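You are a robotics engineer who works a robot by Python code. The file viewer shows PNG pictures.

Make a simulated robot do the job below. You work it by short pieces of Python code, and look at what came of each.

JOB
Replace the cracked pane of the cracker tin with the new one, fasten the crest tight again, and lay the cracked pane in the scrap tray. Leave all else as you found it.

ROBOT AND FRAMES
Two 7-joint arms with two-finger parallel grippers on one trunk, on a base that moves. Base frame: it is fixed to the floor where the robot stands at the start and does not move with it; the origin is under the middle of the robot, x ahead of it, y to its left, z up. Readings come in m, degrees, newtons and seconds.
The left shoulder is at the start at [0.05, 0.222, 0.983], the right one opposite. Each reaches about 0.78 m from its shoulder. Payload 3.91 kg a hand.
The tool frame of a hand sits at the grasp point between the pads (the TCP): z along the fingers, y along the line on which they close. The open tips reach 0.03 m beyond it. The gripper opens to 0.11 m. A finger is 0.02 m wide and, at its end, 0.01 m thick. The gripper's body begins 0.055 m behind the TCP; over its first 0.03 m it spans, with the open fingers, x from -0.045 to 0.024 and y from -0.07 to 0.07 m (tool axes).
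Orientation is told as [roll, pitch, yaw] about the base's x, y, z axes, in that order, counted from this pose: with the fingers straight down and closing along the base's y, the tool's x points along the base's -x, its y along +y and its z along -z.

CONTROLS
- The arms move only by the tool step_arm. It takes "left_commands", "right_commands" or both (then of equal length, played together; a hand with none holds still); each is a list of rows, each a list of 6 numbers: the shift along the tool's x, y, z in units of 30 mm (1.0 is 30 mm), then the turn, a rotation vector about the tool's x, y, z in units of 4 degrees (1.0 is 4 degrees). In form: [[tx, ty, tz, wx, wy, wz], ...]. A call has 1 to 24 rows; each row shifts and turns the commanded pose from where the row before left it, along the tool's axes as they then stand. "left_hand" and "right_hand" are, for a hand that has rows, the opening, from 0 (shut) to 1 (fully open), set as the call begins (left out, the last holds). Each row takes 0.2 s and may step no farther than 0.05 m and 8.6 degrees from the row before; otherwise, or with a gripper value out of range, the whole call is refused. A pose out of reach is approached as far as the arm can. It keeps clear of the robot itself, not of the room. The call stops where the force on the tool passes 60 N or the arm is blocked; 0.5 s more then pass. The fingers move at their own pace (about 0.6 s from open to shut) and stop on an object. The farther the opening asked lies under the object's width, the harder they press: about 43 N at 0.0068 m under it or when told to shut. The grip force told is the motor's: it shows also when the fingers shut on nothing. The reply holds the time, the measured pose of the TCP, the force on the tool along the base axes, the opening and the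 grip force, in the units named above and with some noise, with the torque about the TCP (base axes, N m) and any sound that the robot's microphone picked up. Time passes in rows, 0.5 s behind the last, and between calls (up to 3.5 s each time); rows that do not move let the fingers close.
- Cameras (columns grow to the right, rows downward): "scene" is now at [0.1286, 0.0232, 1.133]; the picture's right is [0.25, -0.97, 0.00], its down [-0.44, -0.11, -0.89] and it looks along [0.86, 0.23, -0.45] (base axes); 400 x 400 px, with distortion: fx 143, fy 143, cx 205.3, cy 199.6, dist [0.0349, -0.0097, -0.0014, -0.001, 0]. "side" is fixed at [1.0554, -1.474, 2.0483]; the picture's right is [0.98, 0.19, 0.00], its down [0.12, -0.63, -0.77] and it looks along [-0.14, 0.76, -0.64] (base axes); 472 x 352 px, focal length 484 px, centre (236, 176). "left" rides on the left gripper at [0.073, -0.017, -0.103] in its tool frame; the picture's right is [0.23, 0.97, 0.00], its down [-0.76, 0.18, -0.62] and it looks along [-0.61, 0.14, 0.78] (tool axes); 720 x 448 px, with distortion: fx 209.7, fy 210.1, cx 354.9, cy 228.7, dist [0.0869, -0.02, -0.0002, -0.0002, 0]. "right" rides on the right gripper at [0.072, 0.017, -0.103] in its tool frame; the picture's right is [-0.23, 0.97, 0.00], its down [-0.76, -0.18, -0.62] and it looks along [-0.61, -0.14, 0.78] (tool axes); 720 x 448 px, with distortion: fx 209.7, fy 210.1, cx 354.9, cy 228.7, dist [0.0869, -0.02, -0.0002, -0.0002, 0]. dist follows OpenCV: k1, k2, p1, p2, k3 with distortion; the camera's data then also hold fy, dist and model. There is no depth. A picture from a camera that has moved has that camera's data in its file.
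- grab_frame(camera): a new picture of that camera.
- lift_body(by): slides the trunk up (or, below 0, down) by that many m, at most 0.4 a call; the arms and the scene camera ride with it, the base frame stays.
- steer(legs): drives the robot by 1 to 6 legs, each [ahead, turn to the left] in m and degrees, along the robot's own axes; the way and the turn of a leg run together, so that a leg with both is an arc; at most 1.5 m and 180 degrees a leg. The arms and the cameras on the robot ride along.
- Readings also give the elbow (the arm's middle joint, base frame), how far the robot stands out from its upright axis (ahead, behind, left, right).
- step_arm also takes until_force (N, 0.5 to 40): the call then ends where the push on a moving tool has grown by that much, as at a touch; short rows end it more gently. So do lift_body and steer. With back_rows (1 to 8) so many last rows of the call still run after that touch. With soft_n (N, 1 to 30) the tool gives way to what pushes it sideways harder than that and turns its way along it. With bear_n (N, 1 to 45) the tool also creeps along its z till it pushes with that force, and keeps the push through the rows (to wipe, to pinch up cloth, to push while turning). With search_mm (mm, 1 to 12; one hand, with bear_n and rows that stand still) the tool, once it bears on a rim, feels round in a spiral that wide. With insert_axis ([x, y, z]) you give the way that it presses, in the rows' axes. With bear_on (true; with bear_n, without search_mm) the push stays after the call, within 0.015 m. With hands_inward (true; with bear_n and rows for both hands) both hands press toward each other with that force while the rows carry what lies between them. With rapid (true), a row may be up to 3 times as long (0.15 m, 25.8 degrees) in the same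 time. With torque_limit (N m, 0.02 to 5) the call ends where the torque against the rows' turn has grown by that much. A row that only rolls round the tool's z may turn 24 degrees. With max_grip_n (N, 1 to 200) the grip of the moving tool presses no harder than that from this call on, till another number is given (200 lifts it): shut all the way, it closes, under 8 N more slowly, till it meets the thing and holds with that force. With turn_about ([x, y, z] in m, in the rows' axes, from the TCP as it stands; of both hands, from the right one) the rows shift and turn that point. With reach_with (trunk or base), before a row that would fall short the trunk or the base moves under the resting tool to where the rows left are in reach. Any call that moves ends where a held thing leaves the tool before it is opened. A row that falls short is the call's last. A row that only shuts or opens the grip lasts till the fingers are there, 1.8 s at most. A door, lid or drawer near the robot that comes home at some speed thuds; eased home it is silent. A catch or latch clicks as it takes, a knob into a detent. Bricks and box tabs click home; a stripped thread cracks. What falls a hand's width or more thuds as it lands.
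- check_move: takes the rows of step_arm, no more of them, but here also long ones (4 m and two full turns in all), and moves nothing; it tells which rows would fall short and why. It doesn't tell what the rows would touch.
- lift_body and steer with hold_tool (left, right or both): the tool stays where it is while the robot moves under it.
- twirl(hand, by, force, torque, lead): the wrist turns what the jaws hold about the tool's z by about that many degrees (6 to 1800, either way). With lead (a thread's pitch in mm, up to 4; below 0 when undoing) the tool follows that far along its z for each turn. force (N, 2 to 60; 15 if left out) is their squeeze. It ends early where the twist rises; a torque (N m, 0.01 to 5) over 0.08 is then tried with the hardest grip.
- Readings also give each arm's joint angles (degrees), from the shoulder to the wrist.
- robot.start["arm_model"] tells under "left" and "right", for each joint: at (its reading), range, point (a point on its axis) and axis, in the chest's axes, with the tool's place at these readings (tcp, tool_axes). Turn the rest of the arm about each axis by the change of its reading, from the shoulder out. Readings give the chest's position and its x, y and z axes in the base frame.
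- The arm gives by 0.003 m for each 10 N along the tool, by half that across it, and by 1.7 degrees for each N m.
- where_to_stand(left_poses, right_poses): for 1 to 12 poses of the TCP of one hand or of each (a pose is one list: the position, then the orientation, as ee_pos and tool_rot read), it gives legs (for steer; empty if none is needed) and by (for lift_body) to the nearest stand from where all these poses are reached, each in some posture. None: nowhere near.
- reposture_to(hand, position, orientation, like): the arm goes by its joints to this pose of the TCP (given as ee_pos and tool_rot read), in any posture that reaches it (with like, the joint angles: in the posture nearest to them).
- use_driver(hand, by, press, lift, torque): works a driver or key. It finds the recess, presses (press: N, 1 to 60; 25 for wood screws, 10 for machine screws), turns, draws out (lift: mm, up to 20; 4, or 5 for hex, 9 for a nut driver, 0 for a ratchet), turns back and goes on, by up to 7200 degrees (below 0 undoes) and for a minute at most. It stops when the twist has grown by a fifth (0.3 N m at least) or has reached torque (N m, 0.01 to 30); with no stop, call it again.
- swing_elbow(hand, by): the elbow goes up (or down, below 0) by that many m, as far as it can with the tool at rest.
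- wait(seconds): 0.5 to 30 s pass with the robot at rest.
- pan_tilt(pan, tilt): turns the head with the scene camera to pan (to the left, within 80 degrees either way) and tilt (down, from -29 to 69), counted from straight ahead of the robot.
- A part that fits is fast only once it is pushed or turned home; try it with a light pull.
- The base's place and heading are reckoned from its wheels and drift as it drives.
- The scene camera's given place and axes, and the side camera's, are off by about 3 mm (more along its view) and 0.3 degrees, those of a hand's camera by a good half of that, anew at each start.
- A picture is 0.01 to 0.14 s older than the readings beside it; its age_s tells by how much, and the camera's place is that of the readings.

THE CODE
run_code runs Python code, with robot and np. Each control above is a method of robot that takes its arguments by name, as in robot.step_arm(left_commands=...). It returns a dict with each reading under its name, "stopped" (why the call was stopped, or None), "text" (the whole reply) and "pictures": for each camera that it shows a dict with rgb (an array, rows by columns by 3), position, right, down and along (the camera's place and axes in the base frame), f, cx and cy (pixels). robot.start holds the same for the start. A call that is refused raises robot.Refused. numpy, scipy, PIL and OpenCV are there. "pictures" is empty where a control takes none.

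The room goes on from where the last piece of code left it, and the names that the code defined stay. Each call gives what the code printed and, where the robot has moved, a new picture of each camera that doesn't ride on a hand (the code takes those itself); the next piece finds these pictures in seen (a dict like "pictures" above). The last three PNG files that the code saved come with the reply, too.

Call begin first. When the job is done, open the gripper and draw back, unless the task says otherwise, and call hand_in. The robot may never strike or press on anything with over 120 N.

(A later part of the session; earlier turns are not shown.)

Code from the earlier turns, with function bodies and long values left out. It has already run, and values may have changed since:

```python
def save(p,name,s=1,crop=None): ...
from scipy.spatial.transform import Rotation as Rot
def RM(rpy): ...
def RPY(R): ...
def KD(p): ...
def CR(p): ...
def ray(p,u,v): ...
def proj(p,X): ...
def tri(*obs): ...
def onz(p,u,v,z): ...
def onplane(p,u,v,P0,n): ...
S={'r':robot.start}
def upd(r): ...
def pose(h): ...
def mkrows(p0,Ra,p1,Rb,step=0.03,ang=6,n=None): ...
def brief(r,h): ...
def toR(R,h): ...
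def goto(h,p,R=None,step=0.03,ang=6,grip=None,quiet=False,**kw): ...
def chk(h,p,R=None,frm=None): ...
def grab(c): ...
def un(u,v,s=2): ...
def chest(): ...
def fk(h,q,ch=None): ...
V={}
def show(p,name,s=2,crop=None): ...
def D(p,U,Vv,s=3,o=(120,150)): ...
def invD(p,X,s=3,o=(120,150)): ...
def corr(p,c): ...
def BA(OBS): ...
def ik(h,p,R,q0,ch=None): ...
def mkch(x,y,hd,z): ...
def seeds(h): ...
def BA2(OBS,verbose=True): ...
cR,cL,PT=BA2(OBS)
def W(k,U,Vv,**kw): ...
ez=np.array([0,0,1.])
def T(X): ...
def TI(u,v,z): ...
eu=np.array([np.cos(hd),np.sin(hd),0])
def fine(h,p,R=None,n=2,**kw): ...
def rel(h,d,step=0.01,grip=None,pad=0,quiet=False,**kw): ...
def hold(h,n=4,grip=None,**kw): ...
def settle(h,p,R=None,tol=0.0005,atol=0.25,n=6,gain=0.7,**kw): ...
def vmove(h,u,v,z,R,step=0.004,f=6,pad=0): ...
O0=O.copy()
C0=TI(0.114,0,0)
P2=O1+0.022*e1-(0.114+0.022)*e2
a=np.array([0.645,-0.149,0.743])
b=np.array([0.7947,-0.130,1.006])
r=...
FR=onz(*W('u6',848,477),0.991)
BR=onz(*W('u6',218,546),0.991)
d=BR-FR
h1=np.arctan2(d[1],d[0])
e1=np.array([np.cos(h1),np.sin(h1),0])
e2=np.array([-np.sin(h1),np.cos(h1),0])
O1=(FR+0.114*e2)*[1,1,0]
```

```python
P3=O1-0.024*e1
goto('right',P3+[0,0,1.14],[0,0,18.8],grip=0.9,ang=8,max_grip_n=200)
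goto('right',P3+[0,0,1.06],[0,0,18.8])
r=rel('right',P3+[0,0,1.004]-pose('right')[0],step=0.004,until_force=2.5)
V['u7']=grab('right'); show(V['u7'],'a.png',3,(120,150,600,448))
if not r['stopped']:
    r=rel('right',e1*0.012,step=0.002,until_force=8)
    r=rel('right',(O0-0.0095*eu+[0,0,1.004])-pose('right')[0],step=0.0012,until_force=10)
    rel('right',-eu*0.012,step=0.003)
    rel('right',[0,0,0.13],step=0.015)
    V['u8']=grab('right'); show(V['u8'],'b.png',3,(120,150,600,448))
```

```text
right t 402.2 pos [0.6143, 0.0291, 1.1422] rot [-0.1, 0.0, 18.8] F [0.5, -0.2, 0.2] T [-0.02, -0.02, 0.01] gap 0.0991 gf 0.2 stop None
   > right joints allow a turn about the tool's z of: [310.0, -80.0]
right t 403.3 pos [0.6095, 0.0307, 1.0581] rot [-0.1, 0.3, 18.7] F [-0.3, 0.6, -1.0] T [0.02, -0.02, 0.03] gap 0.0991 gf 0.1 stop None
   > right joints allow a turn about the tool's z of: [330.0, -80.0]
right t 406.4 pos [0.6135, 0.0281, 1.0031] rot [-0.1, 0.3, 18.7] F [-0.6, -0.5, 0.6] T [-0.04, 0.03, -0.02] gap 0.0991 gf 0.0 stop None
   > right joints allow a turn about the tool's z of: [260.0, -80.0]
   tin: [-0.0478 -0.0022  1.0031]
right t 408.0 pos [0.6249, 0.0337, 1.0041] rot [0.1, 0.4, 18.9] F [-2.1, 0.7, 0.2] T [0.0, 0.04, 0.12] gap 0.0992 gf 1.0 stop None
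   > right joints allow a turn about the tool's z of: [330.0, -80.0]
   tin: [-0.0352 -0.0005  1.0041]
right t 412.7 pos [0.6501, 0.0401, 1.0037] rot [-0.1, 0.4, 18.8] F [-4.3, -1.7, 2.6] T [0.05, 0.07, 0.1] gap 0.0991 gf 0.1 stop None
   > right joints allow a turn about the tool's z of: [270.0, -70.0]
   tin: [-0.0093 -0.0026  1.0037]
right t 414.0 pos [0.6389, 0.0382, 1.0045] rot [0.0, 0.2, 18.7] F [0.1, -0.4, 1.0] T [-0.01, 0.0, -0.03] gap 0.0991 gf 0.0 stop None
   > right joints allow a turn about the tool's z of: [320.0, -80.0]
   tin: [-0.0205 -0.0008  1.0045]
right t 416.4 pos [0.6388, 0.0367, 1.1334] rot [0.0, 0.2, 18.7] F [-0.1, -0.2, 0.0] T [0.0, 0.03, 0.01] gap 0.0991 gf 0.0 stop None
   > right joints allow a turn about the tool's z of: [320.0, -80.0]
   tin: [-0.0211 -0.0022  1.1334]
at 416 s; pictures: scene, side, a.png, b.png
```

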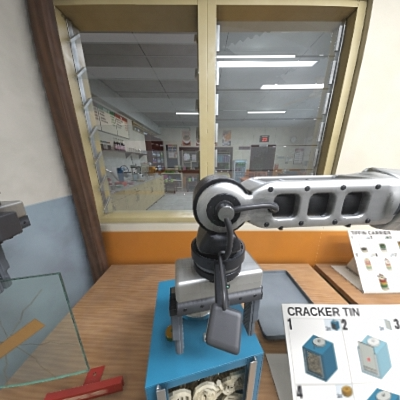

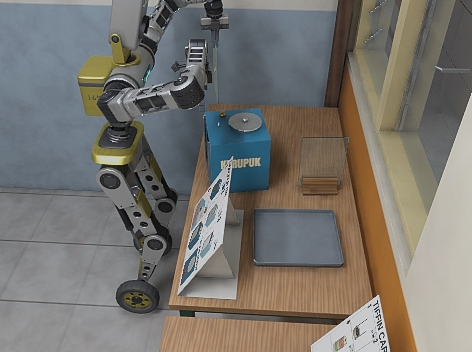

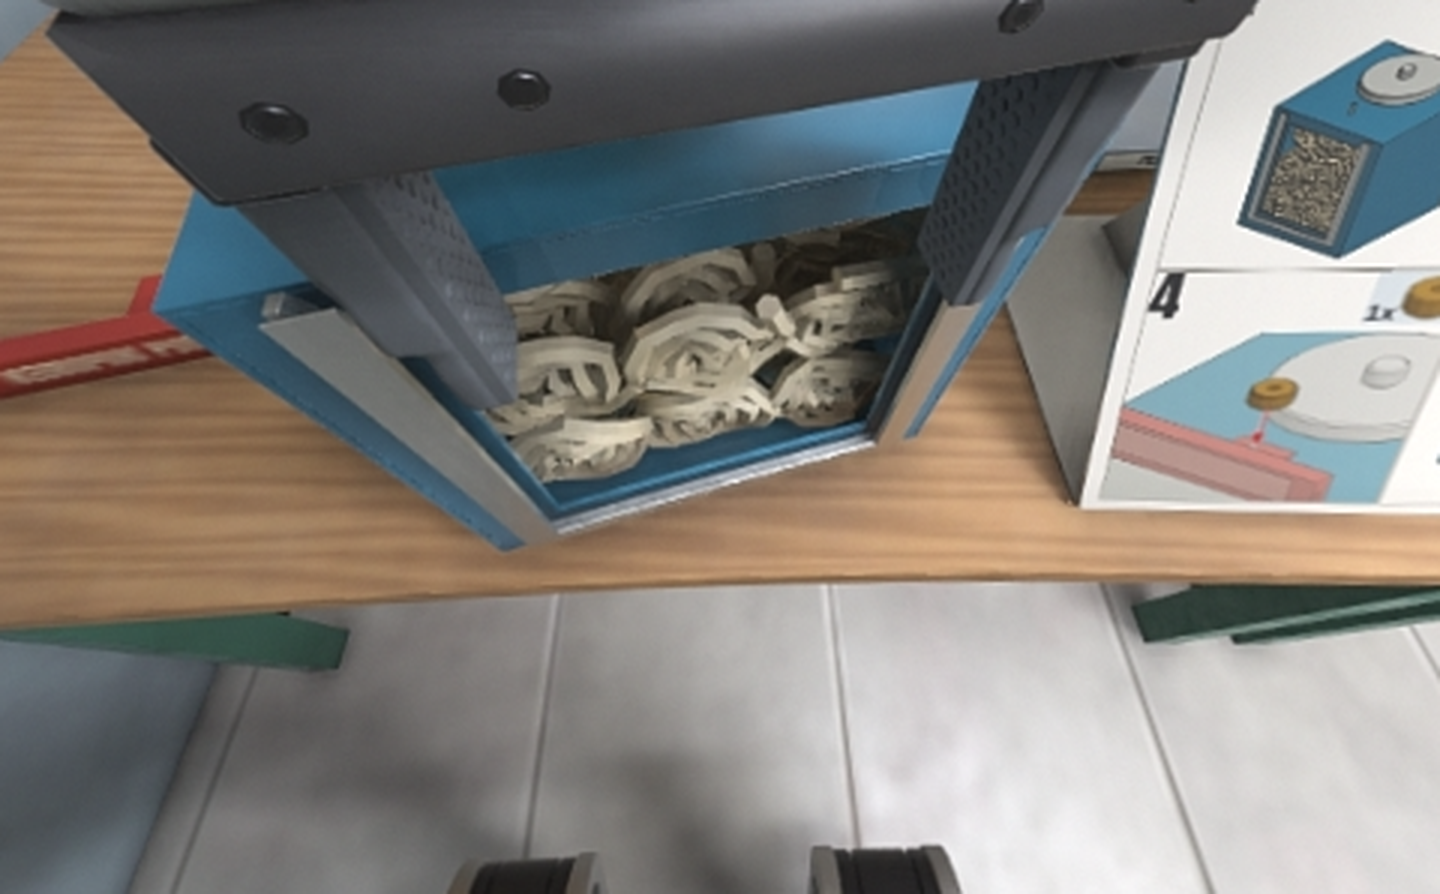

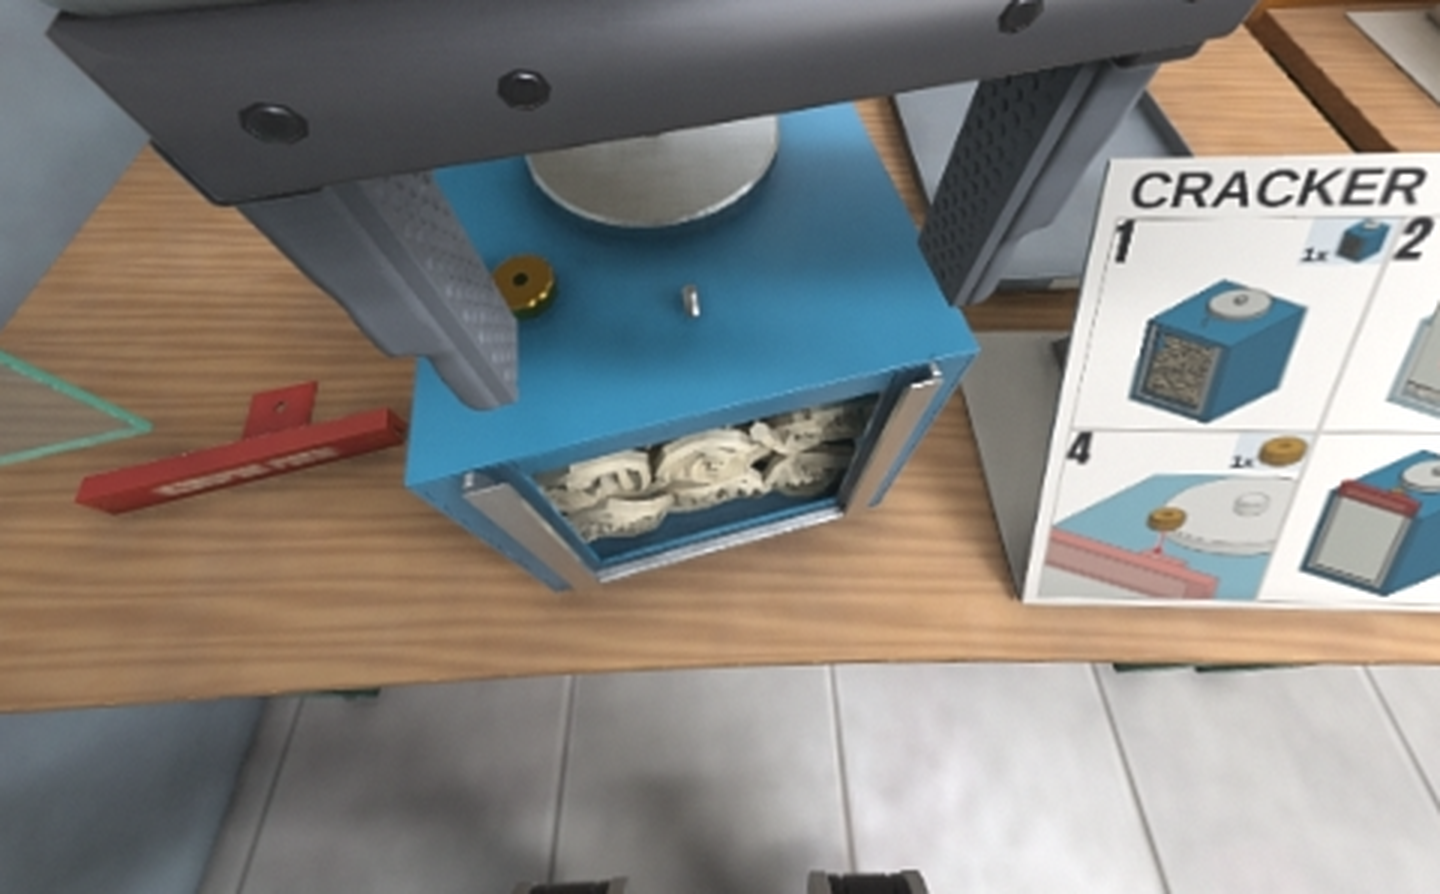

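```python
print('FL',T(onz(*W('u8',405,485),0.991)),'FR',T(onz(*W('u8',979,349),0.991)))
goto('right',[0.72,-0.10,1.16],[0,0,-70],ang=8)
goto('right',[0.78,-0.08,1.16],[0,10,-168],ang=8)
print(S['r']['right_joint angles'],S['r']['right_elbow'])
q=S['r']['right_joint angles']
for pit in (12,15,20):
    ch=mkch(0.456,0.034,6.7,1.20)
    for nm,p,R in [('new',[1.110,0.060,1.008],[0,pit,-168]),('newup',[1.11,0.06,1.07],[0,pit,-168])]:
        qq,e=ik('right',np.array(p),R,q,ch); print(pit,nm,qq.round(0),round(e,1))
    for nm,p,R in [('out',[0.655,0.04,1.28],[0,pit,-71.2]),('in',[0.655,0.04,1.02],[0,pit,-71.2])]:
        qq,e=ik('right',np.array(p),R,q); print(pit,nm,qq.round(0),round(e,1))
r=upd(robot.steer(legs=[[0.125,0]])); print(r['text'])
```

```text
FL [-0.0003  0.1163  0.991 ] FR [-0.     -0.1119  0.991 ]
right t 419.3 pos [0.7192, -0.099, 1.1601] rot [0.2, 0.0, -70.2] F [-0.4, -0.1, 0.6] T [0.01, -0.02, 0.01] gap 0.0991 gf 0.0 stop None
   > right joints allow a turn about the tool's z of: [230.0, -140.0]
right t 422.5 pos [0.7817, -0.08, 1.1585] rot [0.0, 9.8, -167.5] F [-0.1, -0.8, 0.1] T [0.0, -0.01, -0.02] gap 0.0991 gf 0.1 stop None
   > right joints allow a turn about the tool's z of: [130.0, -230.0]
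[130.9, 38.7, -113.9, 105.9, -67.2, 79.9, 54.6] [0.6179, -0.3428, 1.3572]
12 new [  91.  -13. -116.    8.  -67.   76.   15.] 0.5
12 newup [  97.  -13. -112.    8.  -69.   82.   15.] 2.2
12 out [126.  23. -81.  97. -49.  96. -19.] 0.0
12 in [ 107.   26. -107.  120.  -78.   63.  -12.] 0.0
15 new [  95.   -5. -116.   28.  -71.   69.   26.] 0.0
15 newup [ 101.   -6. -114.   25.  -69.   76.   23.] 0.0
15 out [125.  25. -80.  98. -49.  94. -20.] 0.0
15 in [ 107.   28. -107.  121.  -78.   60.  -14.] 0.0
20 new [  98.    1. -117.   41.  -75.   62.   34.] 0.0
20 newup [ 104.    0. -115.   39.  -72.   68.   32.] 0.0
20 out [123.  28. -79. 100. -48.  90. -20.] 0.0
20 in [ 105.   31. -107.  122.  -78.   56.  -16.] 0.0
clock: 427.5
left_ee_pos: [0.7196, 0.3893, 1.202]
left_tool_rot: [-0.3, -0.1, -71.3]
left_wrist_force: [0.7, -0.2, -3.9]
left_wrist_torque: [0.03, 0.0, 0.02]
left_finger_gap: 0.0025
left_gripper_force: 42.8
left_joint angles: [147.8, 71.0, -117.6, 114.6, 118.0, -107.9, -34.3]
left_elbow: [0.4926, 0.5404, 1.2947]
right_ee_pos: [0.88, -0.0697, 1.1595]
right_tool_rot: [0.0, 9.8, -167.8]
right_wrist_force: [0.6, 0.2, -0.4]
right_wrist_torque: [0.0, 0.04, 0.01]
right_finger_gap: 0.0991
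right_gripper_force: 0.1
right_joint angles: [130.9, 38.6, -113.9, 105.8, -67.2, 79.9, 54.6]
right_elbow: [0.7135, -0.3323, 1.3587]
trunk travel left (down, up): [-0.446, 0.036]
robot x, y, heading: [0.4345, 0.0308, 6.8]
stands out: [0.515, 0.293, 0.566, 0.462]
chest position: [0.4325, 0.0312, 1.2038]
chest axes: [[0.9934, 0.1151, -0.0002], [-0.1151, 0.9934, -0.0002], [0.0001, 0.0002, 1.0]]
head pan, tilt: [0.1, 15.1]
stops so far: 1
stopped in leg 1: the robot was blocked (the scanner: something stands in the base's way); the commanded pose is now the measured one
at 428 s; pictures: scene, side
```

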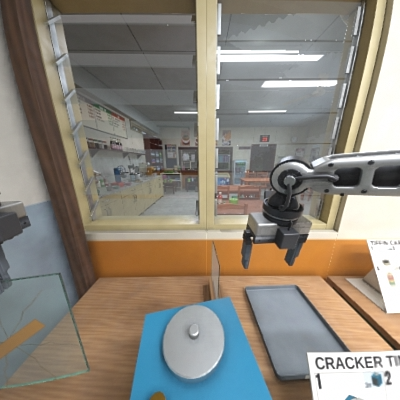

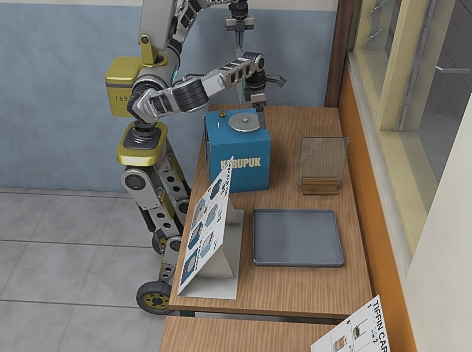

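```python
q=S['r']['right_joint angles']
for pit in (18,22,25):
    for nm,p,R in [('new',[1.108,0.060,1.008],[0,pit,-168]),('newup',[1.108,0.06,1.06],[0,pit,-168])]:
        qq,e=ik('right',np.array(p),R,q); print(pit,nm,qq.round(0),round(e,1))
c=chk('right',[1.09,0.05,1.09],[0,24,-168])
if 'every row' in c['text']:
    goto('right',[1.04,0.0,1.10],[0,24,-168],step=0.02,grip=0.05/0.11); V['q1']=grab('right')
    goto('right',[1.10,0.06,1.07],[0,24,-168],step=0.02); V['q2']=grab('right')
    show(V['q1'],'a.png',3,(120,150,600,448));show(V['q2'],'b.png',3,(120,150,600,448))
    print(S['r']['right_joint angles'],S['r']['right_elbow'],S['r']['chest position'])
```

```text
18 new [  90.  -13. -118.    8.  -66.   69.   16.] 2.2
18 newup [  96.  -13. -117.    8.  -66.   74.   15.] 2.8
22 new [  94.   -5. -117.   28.  -73.   62.   27.] 0.0
22 newup [  99.   -5. -116.   27.  -72.   67.   26.] 0.0
25 new [  96.   -1. -118.   36.  -77.   57.   33.] 0.0
25 newup [ 101.   -1. -117.   36.  -75.   62.   31.] 0.0
every row is in reach
right t 430.0 pos [1.0406, 0.0015, 1.1001] rot [-0.1, 23.8, -167.8] F [1.0, 0.2, 0.0] T [0.0, -0.01, 0.0] gap 0.0499 gf 0.0 stop None
   > right joints allow a turn about the tool's z of: [130.0, -220.0]
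   > stops so far: 1
right t 431.4 pos [1.0992, 0.0594, 1.0706] rot [0.0, 24.1, -168.3] F [-0.6, 0.8, 0.9] T [0.0, 0.01, 0.0] gap 0.0499 gf 0.1 stop None
   > right joints allow a turn about the tool's z of: [140.0, -200.0]
   > stops so far: 1
[101.9, 0.5, -113.0, 38.9, -77.7, 64.8, 33.3] [0.7966, -0.1353, 1.2595] [0.4324, 0.0312, 1.2038]
at 431 s; pictures: scene, side, a.png, b.png
```

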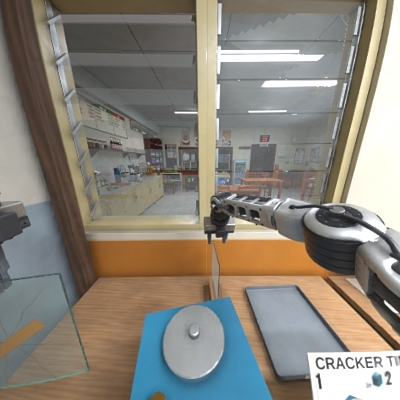

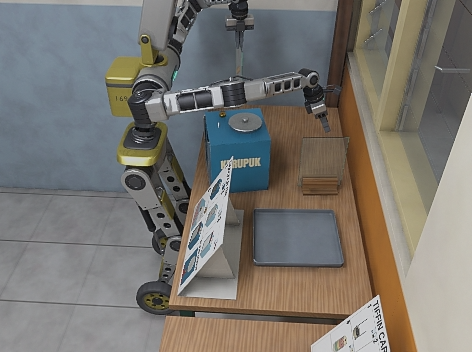

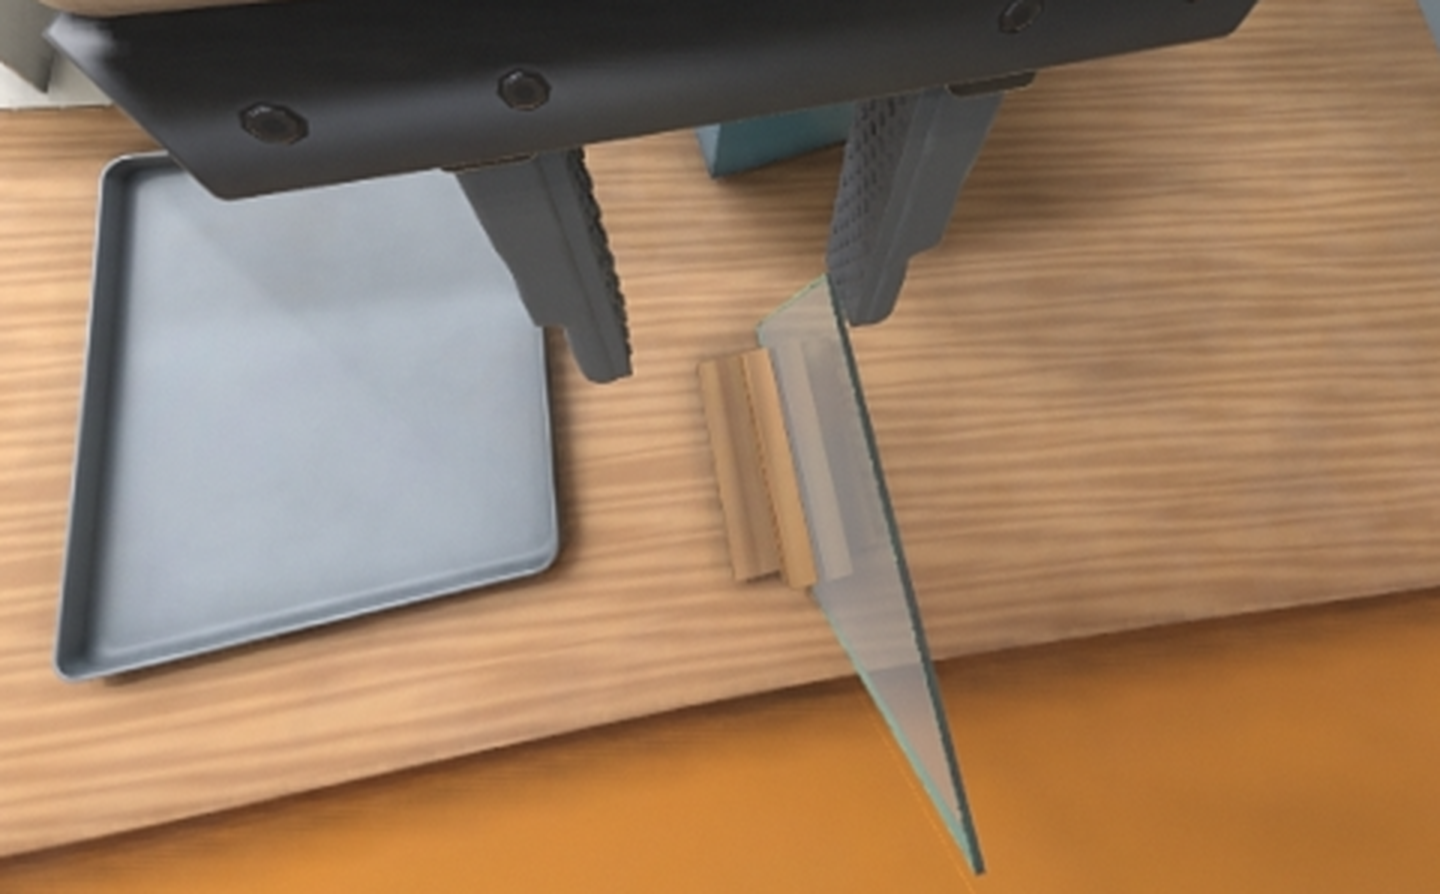

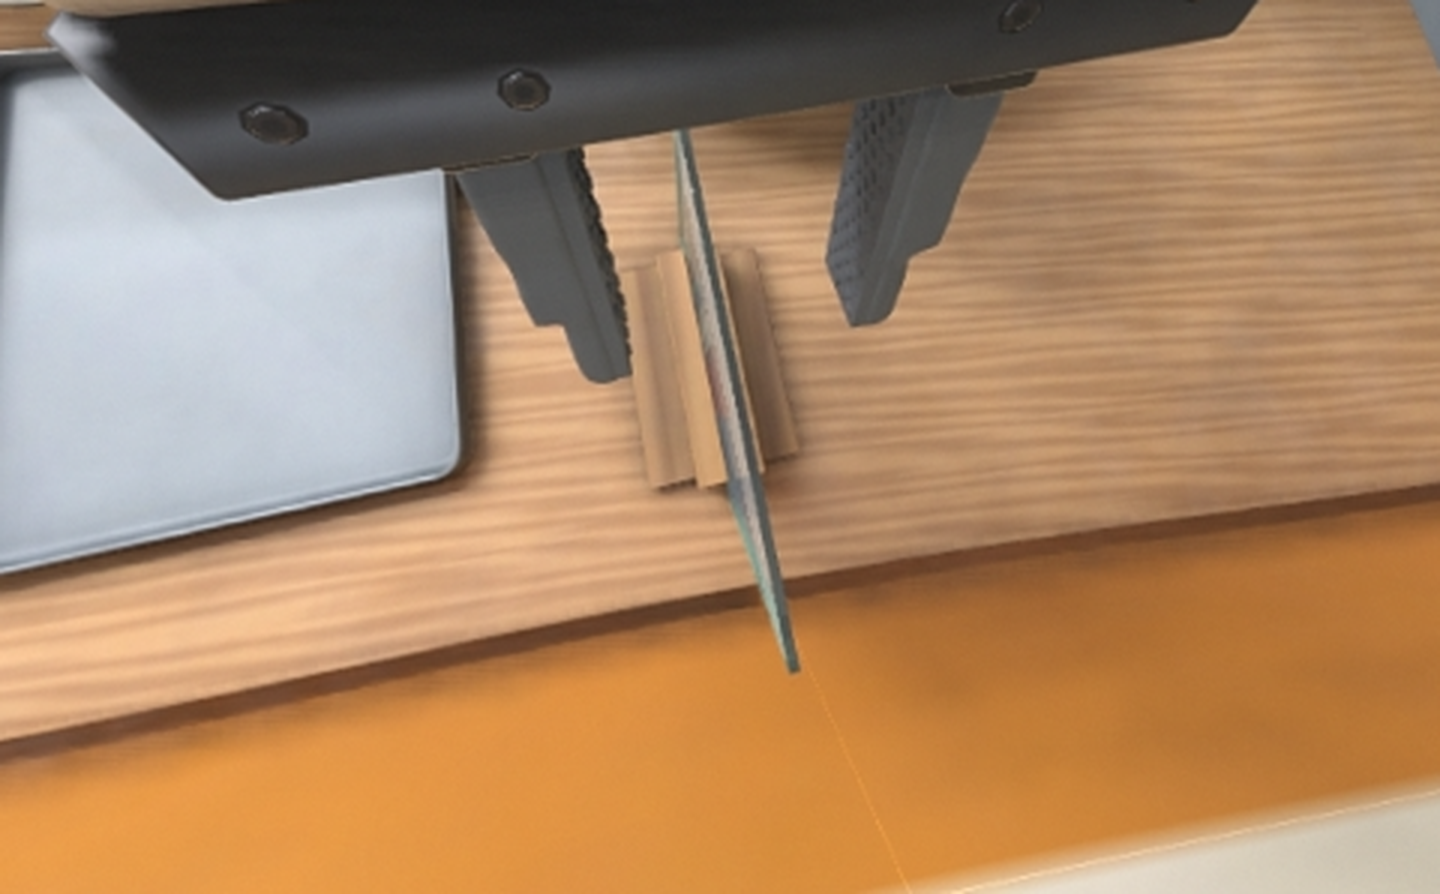

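```python
FT,e=tri(W('q1',980,873),W('q2',795,671)); print('FT',FT,e,PT['npFT'])
NT=onz(*W('q1',826,277),FT[2]); print('NT',NT,PT['npNT'],np.linalg.norm(FT-NT))
print('NB',onz(*W('q1',758,329),FT[2]-0.247),PT['npNB'])
print('mid q2',onz(*W('q2',685,135),FT[2]),onz(*W('q2',742,400),FT[2]))
d=FT-NT; print(np.degrees(np.arctan2(d[1],d[0])))
for uv in [(103,160),(55,680),(556,572)]: print('tray',onz(*W('q1',*uv),0.761))
for uv in [(125,172),(92,660),(545,548)]: print('tray floor',onz(*W('q1',*uv),0.744))
```

```text
FT [1.2017 0.0828 0.9909] [0.0003, 0.0003] [1.1996 0.0796 0.9944]
NT [1.0295 0.0451 0.9909] [1.0291 0.043  0.9947] 0.17627855797004913
NB [1.03   0.0504 0.7439] [1.0323 0.0502 0.7488]
mid q2 [1.0454 0.0501 0.9909] [1.1322 0.0691 0.9909]
12.34900982806215
tray [ 0.9184 -0.399   0.761 ]
tray [ 1.2202 -0.3454  0.761 ]
tray [ 1.1811 -0.0817  0.761 ]
tray floor [ 0.9213 -0.3981  0.744 ]
tray floor [ 1.2171 -0.3413  0.744 ]
tray floor [ 1.1714 -0.0927  0.744 ]
at 431 s; pictures: none, as the robot has not moved
```

```python
ap=np.array([np.cos(np.radians(12.3)),np.sin(np.radians(12.3)),0])
Rg=Rot.from_rotvec(ap*np.radians(1.2)).as_matrix()@RM([0,22,-167.7])
Cn=np.array([1.1150,0.0638,0.993])
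tip=Cn+0.0033*ap-0.0165*ez; G=tip-0.03*Rg[:,2]; print(G,RPY(Rg))
chk('right',G,Rg)
goto('right',G+[0,0,0.04],Rg,step=0.01,grip=0.022/0.11); hold('right',2)
V['q3']=grab('right')
r=rel('right',G-pose('right')[0],step=0.003,until_force=2)
settle('right',G,Rg,tol=0.001,atol=0.35,n=4)
V['q4']=grab('right'); show(V['q4'],'a.png',5,(230,190,490,448))
print(S['r']['right_joint angles'],S['r']['right_elbow'],S['r']['chest position'])
```

```text
[1.1074 0.0615 1.0043] [  -1.2942   21.9949 -168.1848]
every row is in reach
right t 432.4 pos [1.1081, 0.0607, 1.0449] rot [-1.0, 22.1, -168.1] F [-0.2, -0.7, 0.5] T [0.02, -0.03, 0.0] gap 0.0217 gf 0.1 stop None
   > right joints allow a turn about the tool's z of: [140.0, -200.0]
   > stops so far: 1
right t 432.8 pos [1.1081, 0.0605, 1.045] rot [-0.9, 22.2, -168.1] F [0.0, 0.2, 0.0] T [-0.04, -0.01, -0.01] gap 0.0217 gf 0.0 stop None
   > right joints allow a turn about the tool's z of: [140.0, -200.0]
   > stops so far: 1
right t 435.9 pos [1.1083, 0.0619, 1.0005] rot [-0.9, 22.2, -168.1] F [-0.4, -0.1, -0.3] T [0.01, 0.03, -0.02] gap 0.0217 gf 0.1 stop None
   > right joints allow a turn about the tool's z of: [140.0, -200.0]
   > stops so far: 1
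   tin: [ 0.4315 -0.1296  1.0005]
   settle [ 0.4  1.  -0.4] [-1.5, 22.1, -168.2]
   settle [ 0.4 -0.5  0.2] [-1.5, 22.1, -168.2]
[93.1, -3.4, -112.4, 28.7, -77.4, 61.5, 27.3] [0.7948, -0.1142, 1.2135] [0.4325, 0.0312, 1.2037]
at 437 s; pictures: scene, side, a.png
```

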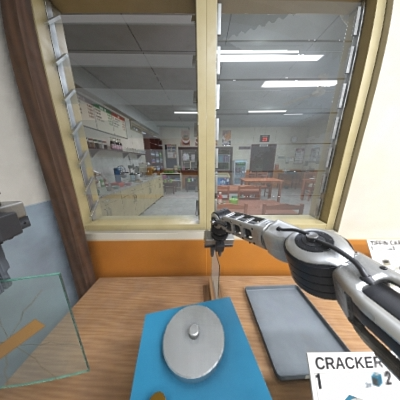

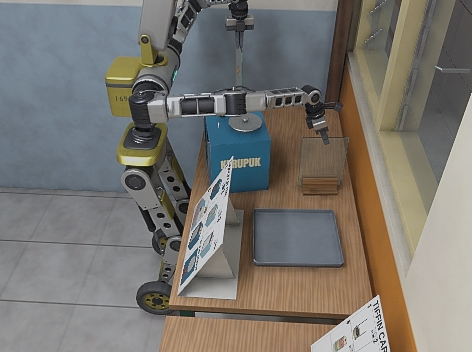

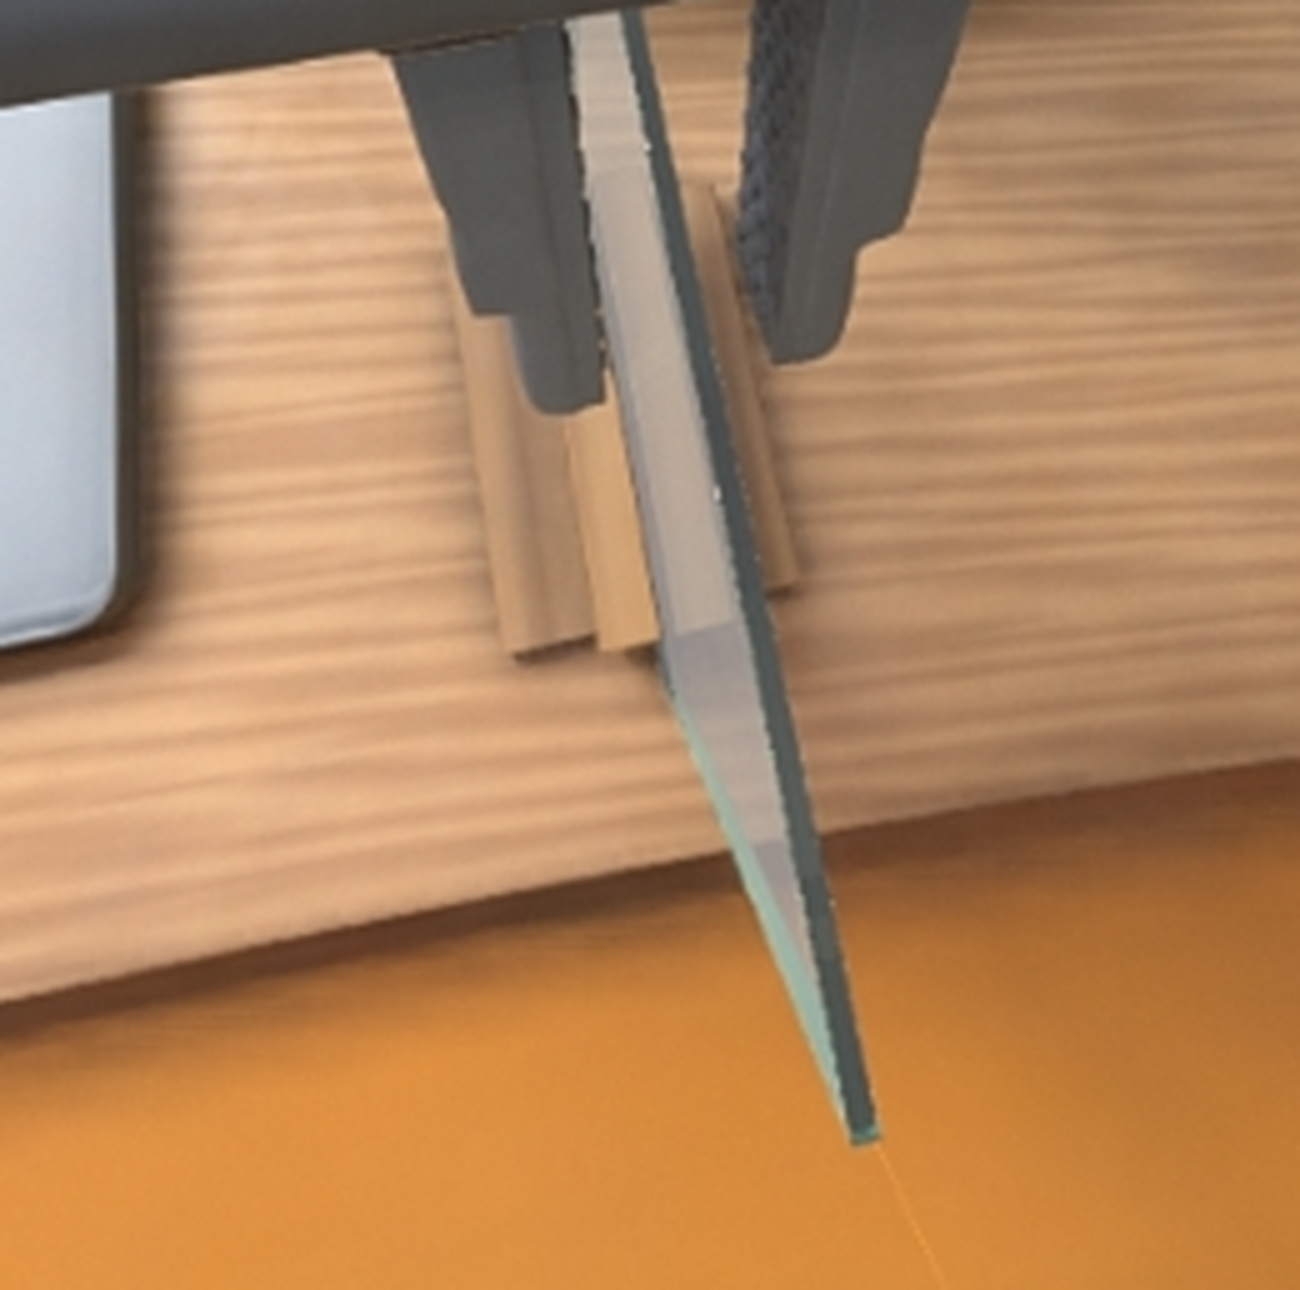

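```python
k6=dict(s=5,o=(230,190))
FT,e=tri(W('q1',980,873),W('q2',795,671),W('q4',865,1132,**k6)); print('FT',FT,e)
hold('right',3,grip=0.008/0.11)
hold('right',6,grip=0,max_grip_n=200)
GP=pose('right')
r=rel('right',[0,0,0.012],step=0.001,until_force=7)
if not r['stopped']: r=rel('right',[0,-0.001,0.055],step=0.003,until_force=4)
V['q5']=grab('right'); show(V['q5'],'a.png',5,(230,190,490,448))
save(grab('side'),'b.png',5,(260,70,400,220))
```

```text
FT [1.2016 0.0828 0.9908] [0.0004, 0.0002, 0.0002]
right t 438.1 pos [1.106, 0.0604, 1.0066] rot [-1.4, 21.7, -168.2] F [-0.4, -0.3, 0.3] T [0.01, -0.02, 0.03] gap 0.0071 gf 0.0 stop None
   > right joints allow a turn about the tool's z of: [140.0, -200.0]
   > stops so far: 1
right t 439.7 pos [1.1062, 0.0605, 1.0069] rot [-1.3, 21.7, -168.4] F [-1.0, -0.9, 0.5] T [-0.03, -0.05, -0.11] gap 0.0024 gf 42.6 stop None
   > right joints allow a turn about the tool's z of: [140.0, -200.0]
   > stops so far: 1
right t 443.0 pos [1.1068, 0.06, 1.0172] rot [-1.5, 21.6, -168.3] F [0.2, -0.5, -2.8] T [-0.02, 0.05, 0.01] gap 0.0024 gf 43.5 stop None
   > right joints allow a turn about the tool's z of: [140.0, -200.0]
   > stops so far: 1
   tin: [ 0.4295 -0.1309  1.0172]
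right t 447.2 pos [1.1069, 0.0584, 1.073] rot [-1.4, 22.0, -168.2] F [0.0, 0.4, -2.7] T [0.02, 0.01, -0.03] gap 0.0024 gf 42.6 stop None
   > right joints allow a turn about the tool's z of: [150.0, -190.0]
   > stops so far: 1
   tin: [ 0.429  -0.1325  1.073 ]
at 447 s; pictures: scene, side, a.png, b.png
```

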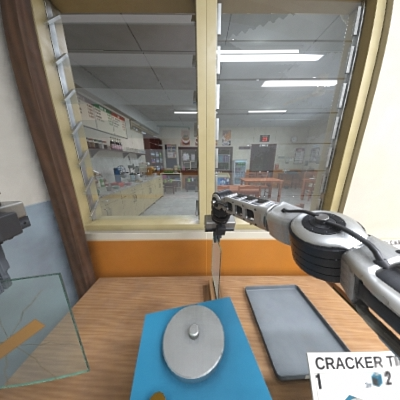

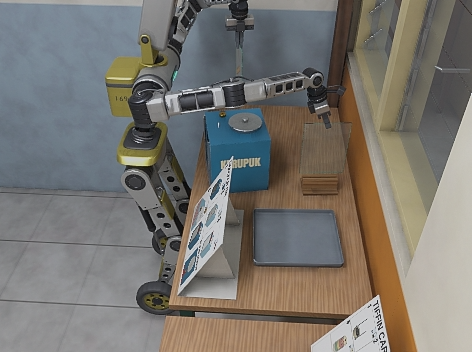

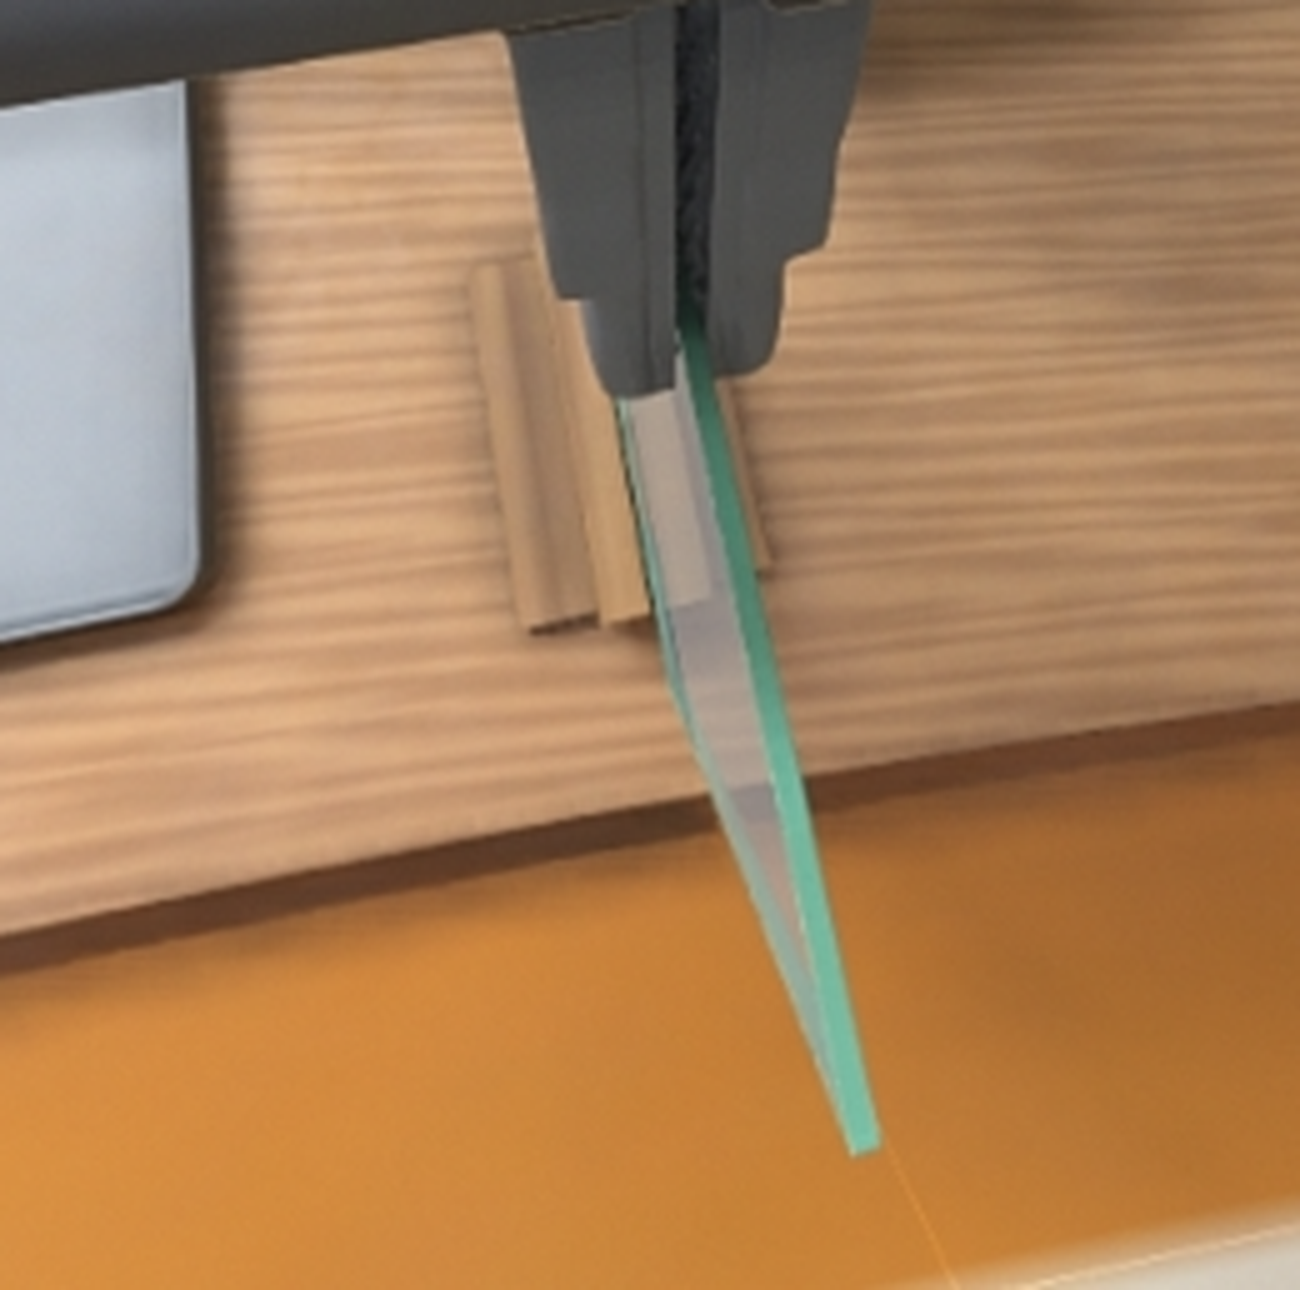

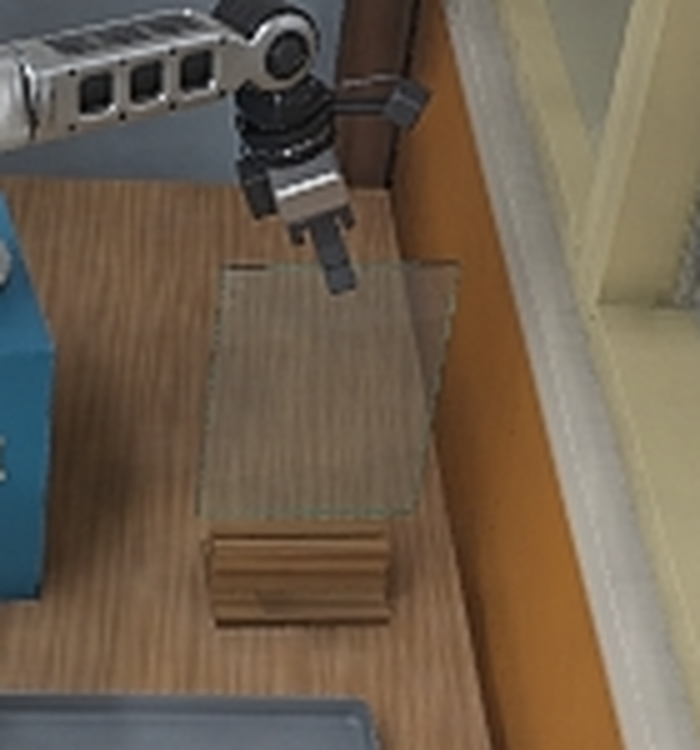

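```python
Rv=RM([0,21.7,-168])
c=chk('right',[1.045,0.03,1.20],Rv)
c2=chk('right',[1.03,0.0,1.32],Rv)
if 'every row' in c['text'] and 'every row' in c2['text']:
    goto('right',[1.05,0.03,1.20],Rv,step=0.012)
    goto('right',[1.03,0.0,1.32],Rv,step=0.012)
    V['q6']=grab('right'); show(V['q6'],'a.png',5,(230,190,490,448))
    print(S['r']['right_joint angles'],S['r']['right_elbow'],S['r']['chest position'])
```

```text
every row is in reach
every row is in reach
right t 450.0 pos [1.0514, 0.0317, 1.2003] rot [-0.1, 21.6, -167.6] F [0.1, 1.4, -3.4] T [-0.01, 0.03, -0.02] gap 0.0024 gf 42.6 stop None
   > right joints allow a turn about the tool's z of: [140.0, -200.0]
   > stops so far: 1
right t 452.8 pos [1.031, -0.0016, 1.3193] rot [-0.2, 21.4, -168.2] F [0.5, -0.4, -3.5] T [0.02, 0.0, 0.01] gap 0.0024 gf 43.2 stop None
   > right joints allow a turn about the tool's z of: [150.0, -200.0]
   > stops so far: 1
[126.8, 6.8, -104.8, 38.9, -68.7, 92.9, 26.0] [0.7518, -0.1734, 1.3791] [0.4329, 0.031, 1.2036]
at 453 s; pictures: scene, side, a.png
```

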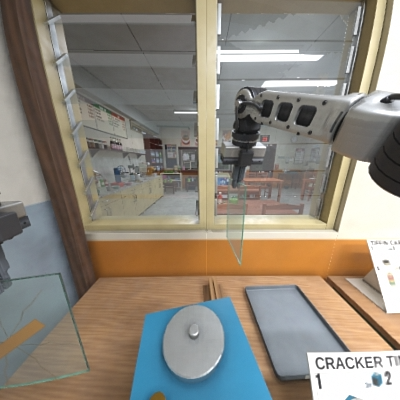

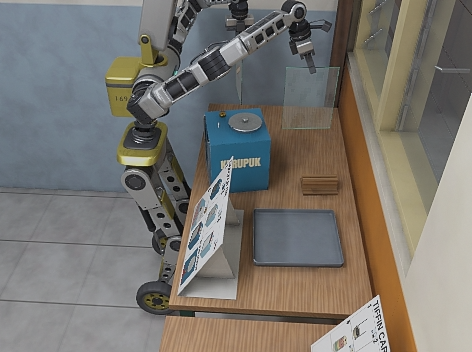

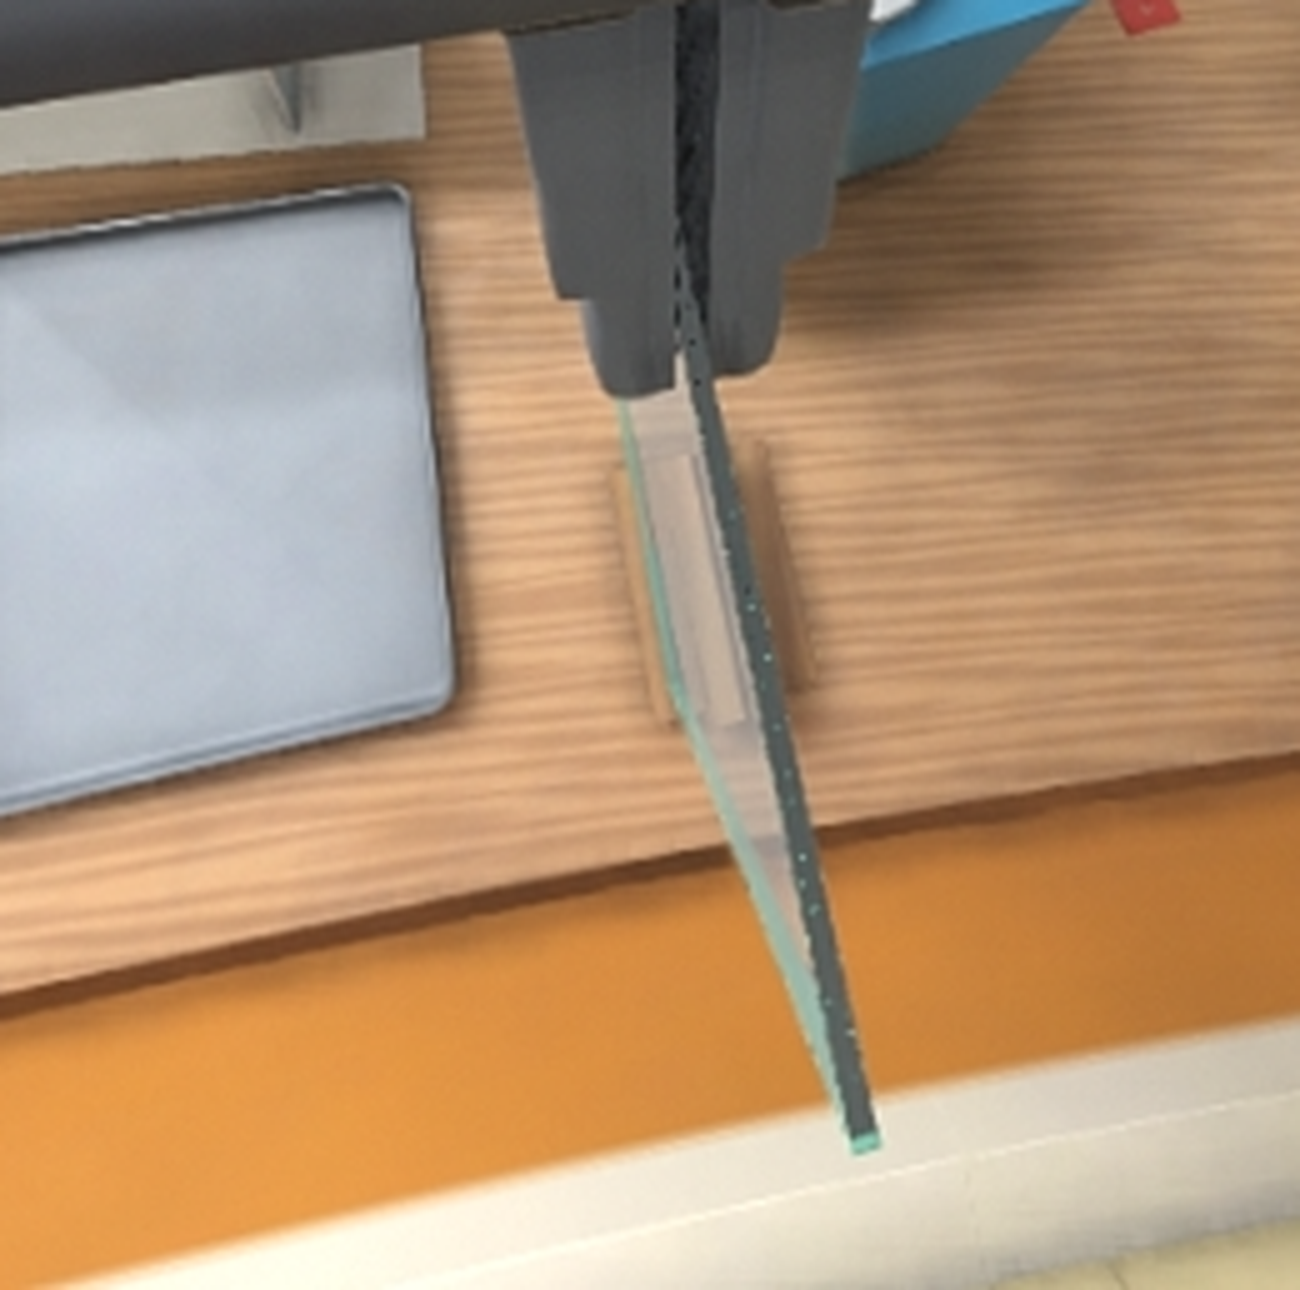

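```python
r=upd(robot.steer(legs=[[-0.10,0]])); print(r['robot x, y, heading'],r['stopped'])
Ri=RM([0,21.7,-71.2])
c=chk('right',TI(-0.002,-0.006,1.32),Ri)
if 'every row' in c['text']:
    goto('right',TI(-0.002,-0.006,1.32),Ri,step=0.012,ang=4)
    goto('right',TI(-0.002,-0.006,1.29),Ri,step=0.01)
    V['i1']=grab('right'); show(V['i1'],'a.png',5,(230,190,490,448))
    V['si1']=grab('scene'); save(V['si1'],'b.png',6,(120,180,300,400))
    print(S['r']['right_joint angles'],S['r']['right_elbow'],S['r']['chest position'])
```

```text
[0.3327, 0.0202, 6.5] None
every row is in reach
right t 460.1 pos [0.6572, 0.0397, 1.3191] rot [0.5, 21.5, -70.8] F [1.3, 0.2, -3.1] T [-0.03, 0.0, 0.03] gap 0.0024 gf 43.5 stop None
   > right joints allow a turn about the tool's z of: [230.0, -160.0]
   > stops so far: 1
right t 461.0 pos [0.6585, 0.0401, 1.2904] rot [-0.1, 21.5, -71.5] F [-0.3, -1.3, -2.7] T [-0.01, -0.03, 0.04] gap 0.0024 gf 43.2 stop None
   > right joints allow a turn about the tool's z of: [240.0, -160.0]
   > stops so far: 1
[122.7, 27.6, -77.9, 97.5, -47.4, 90.7, -20.9] [0.6466, -0.2897, 1.3535] [0.3323, 0.02, 1.2038]
at 461 s; pictures: scene, side, a.png, b.png
```

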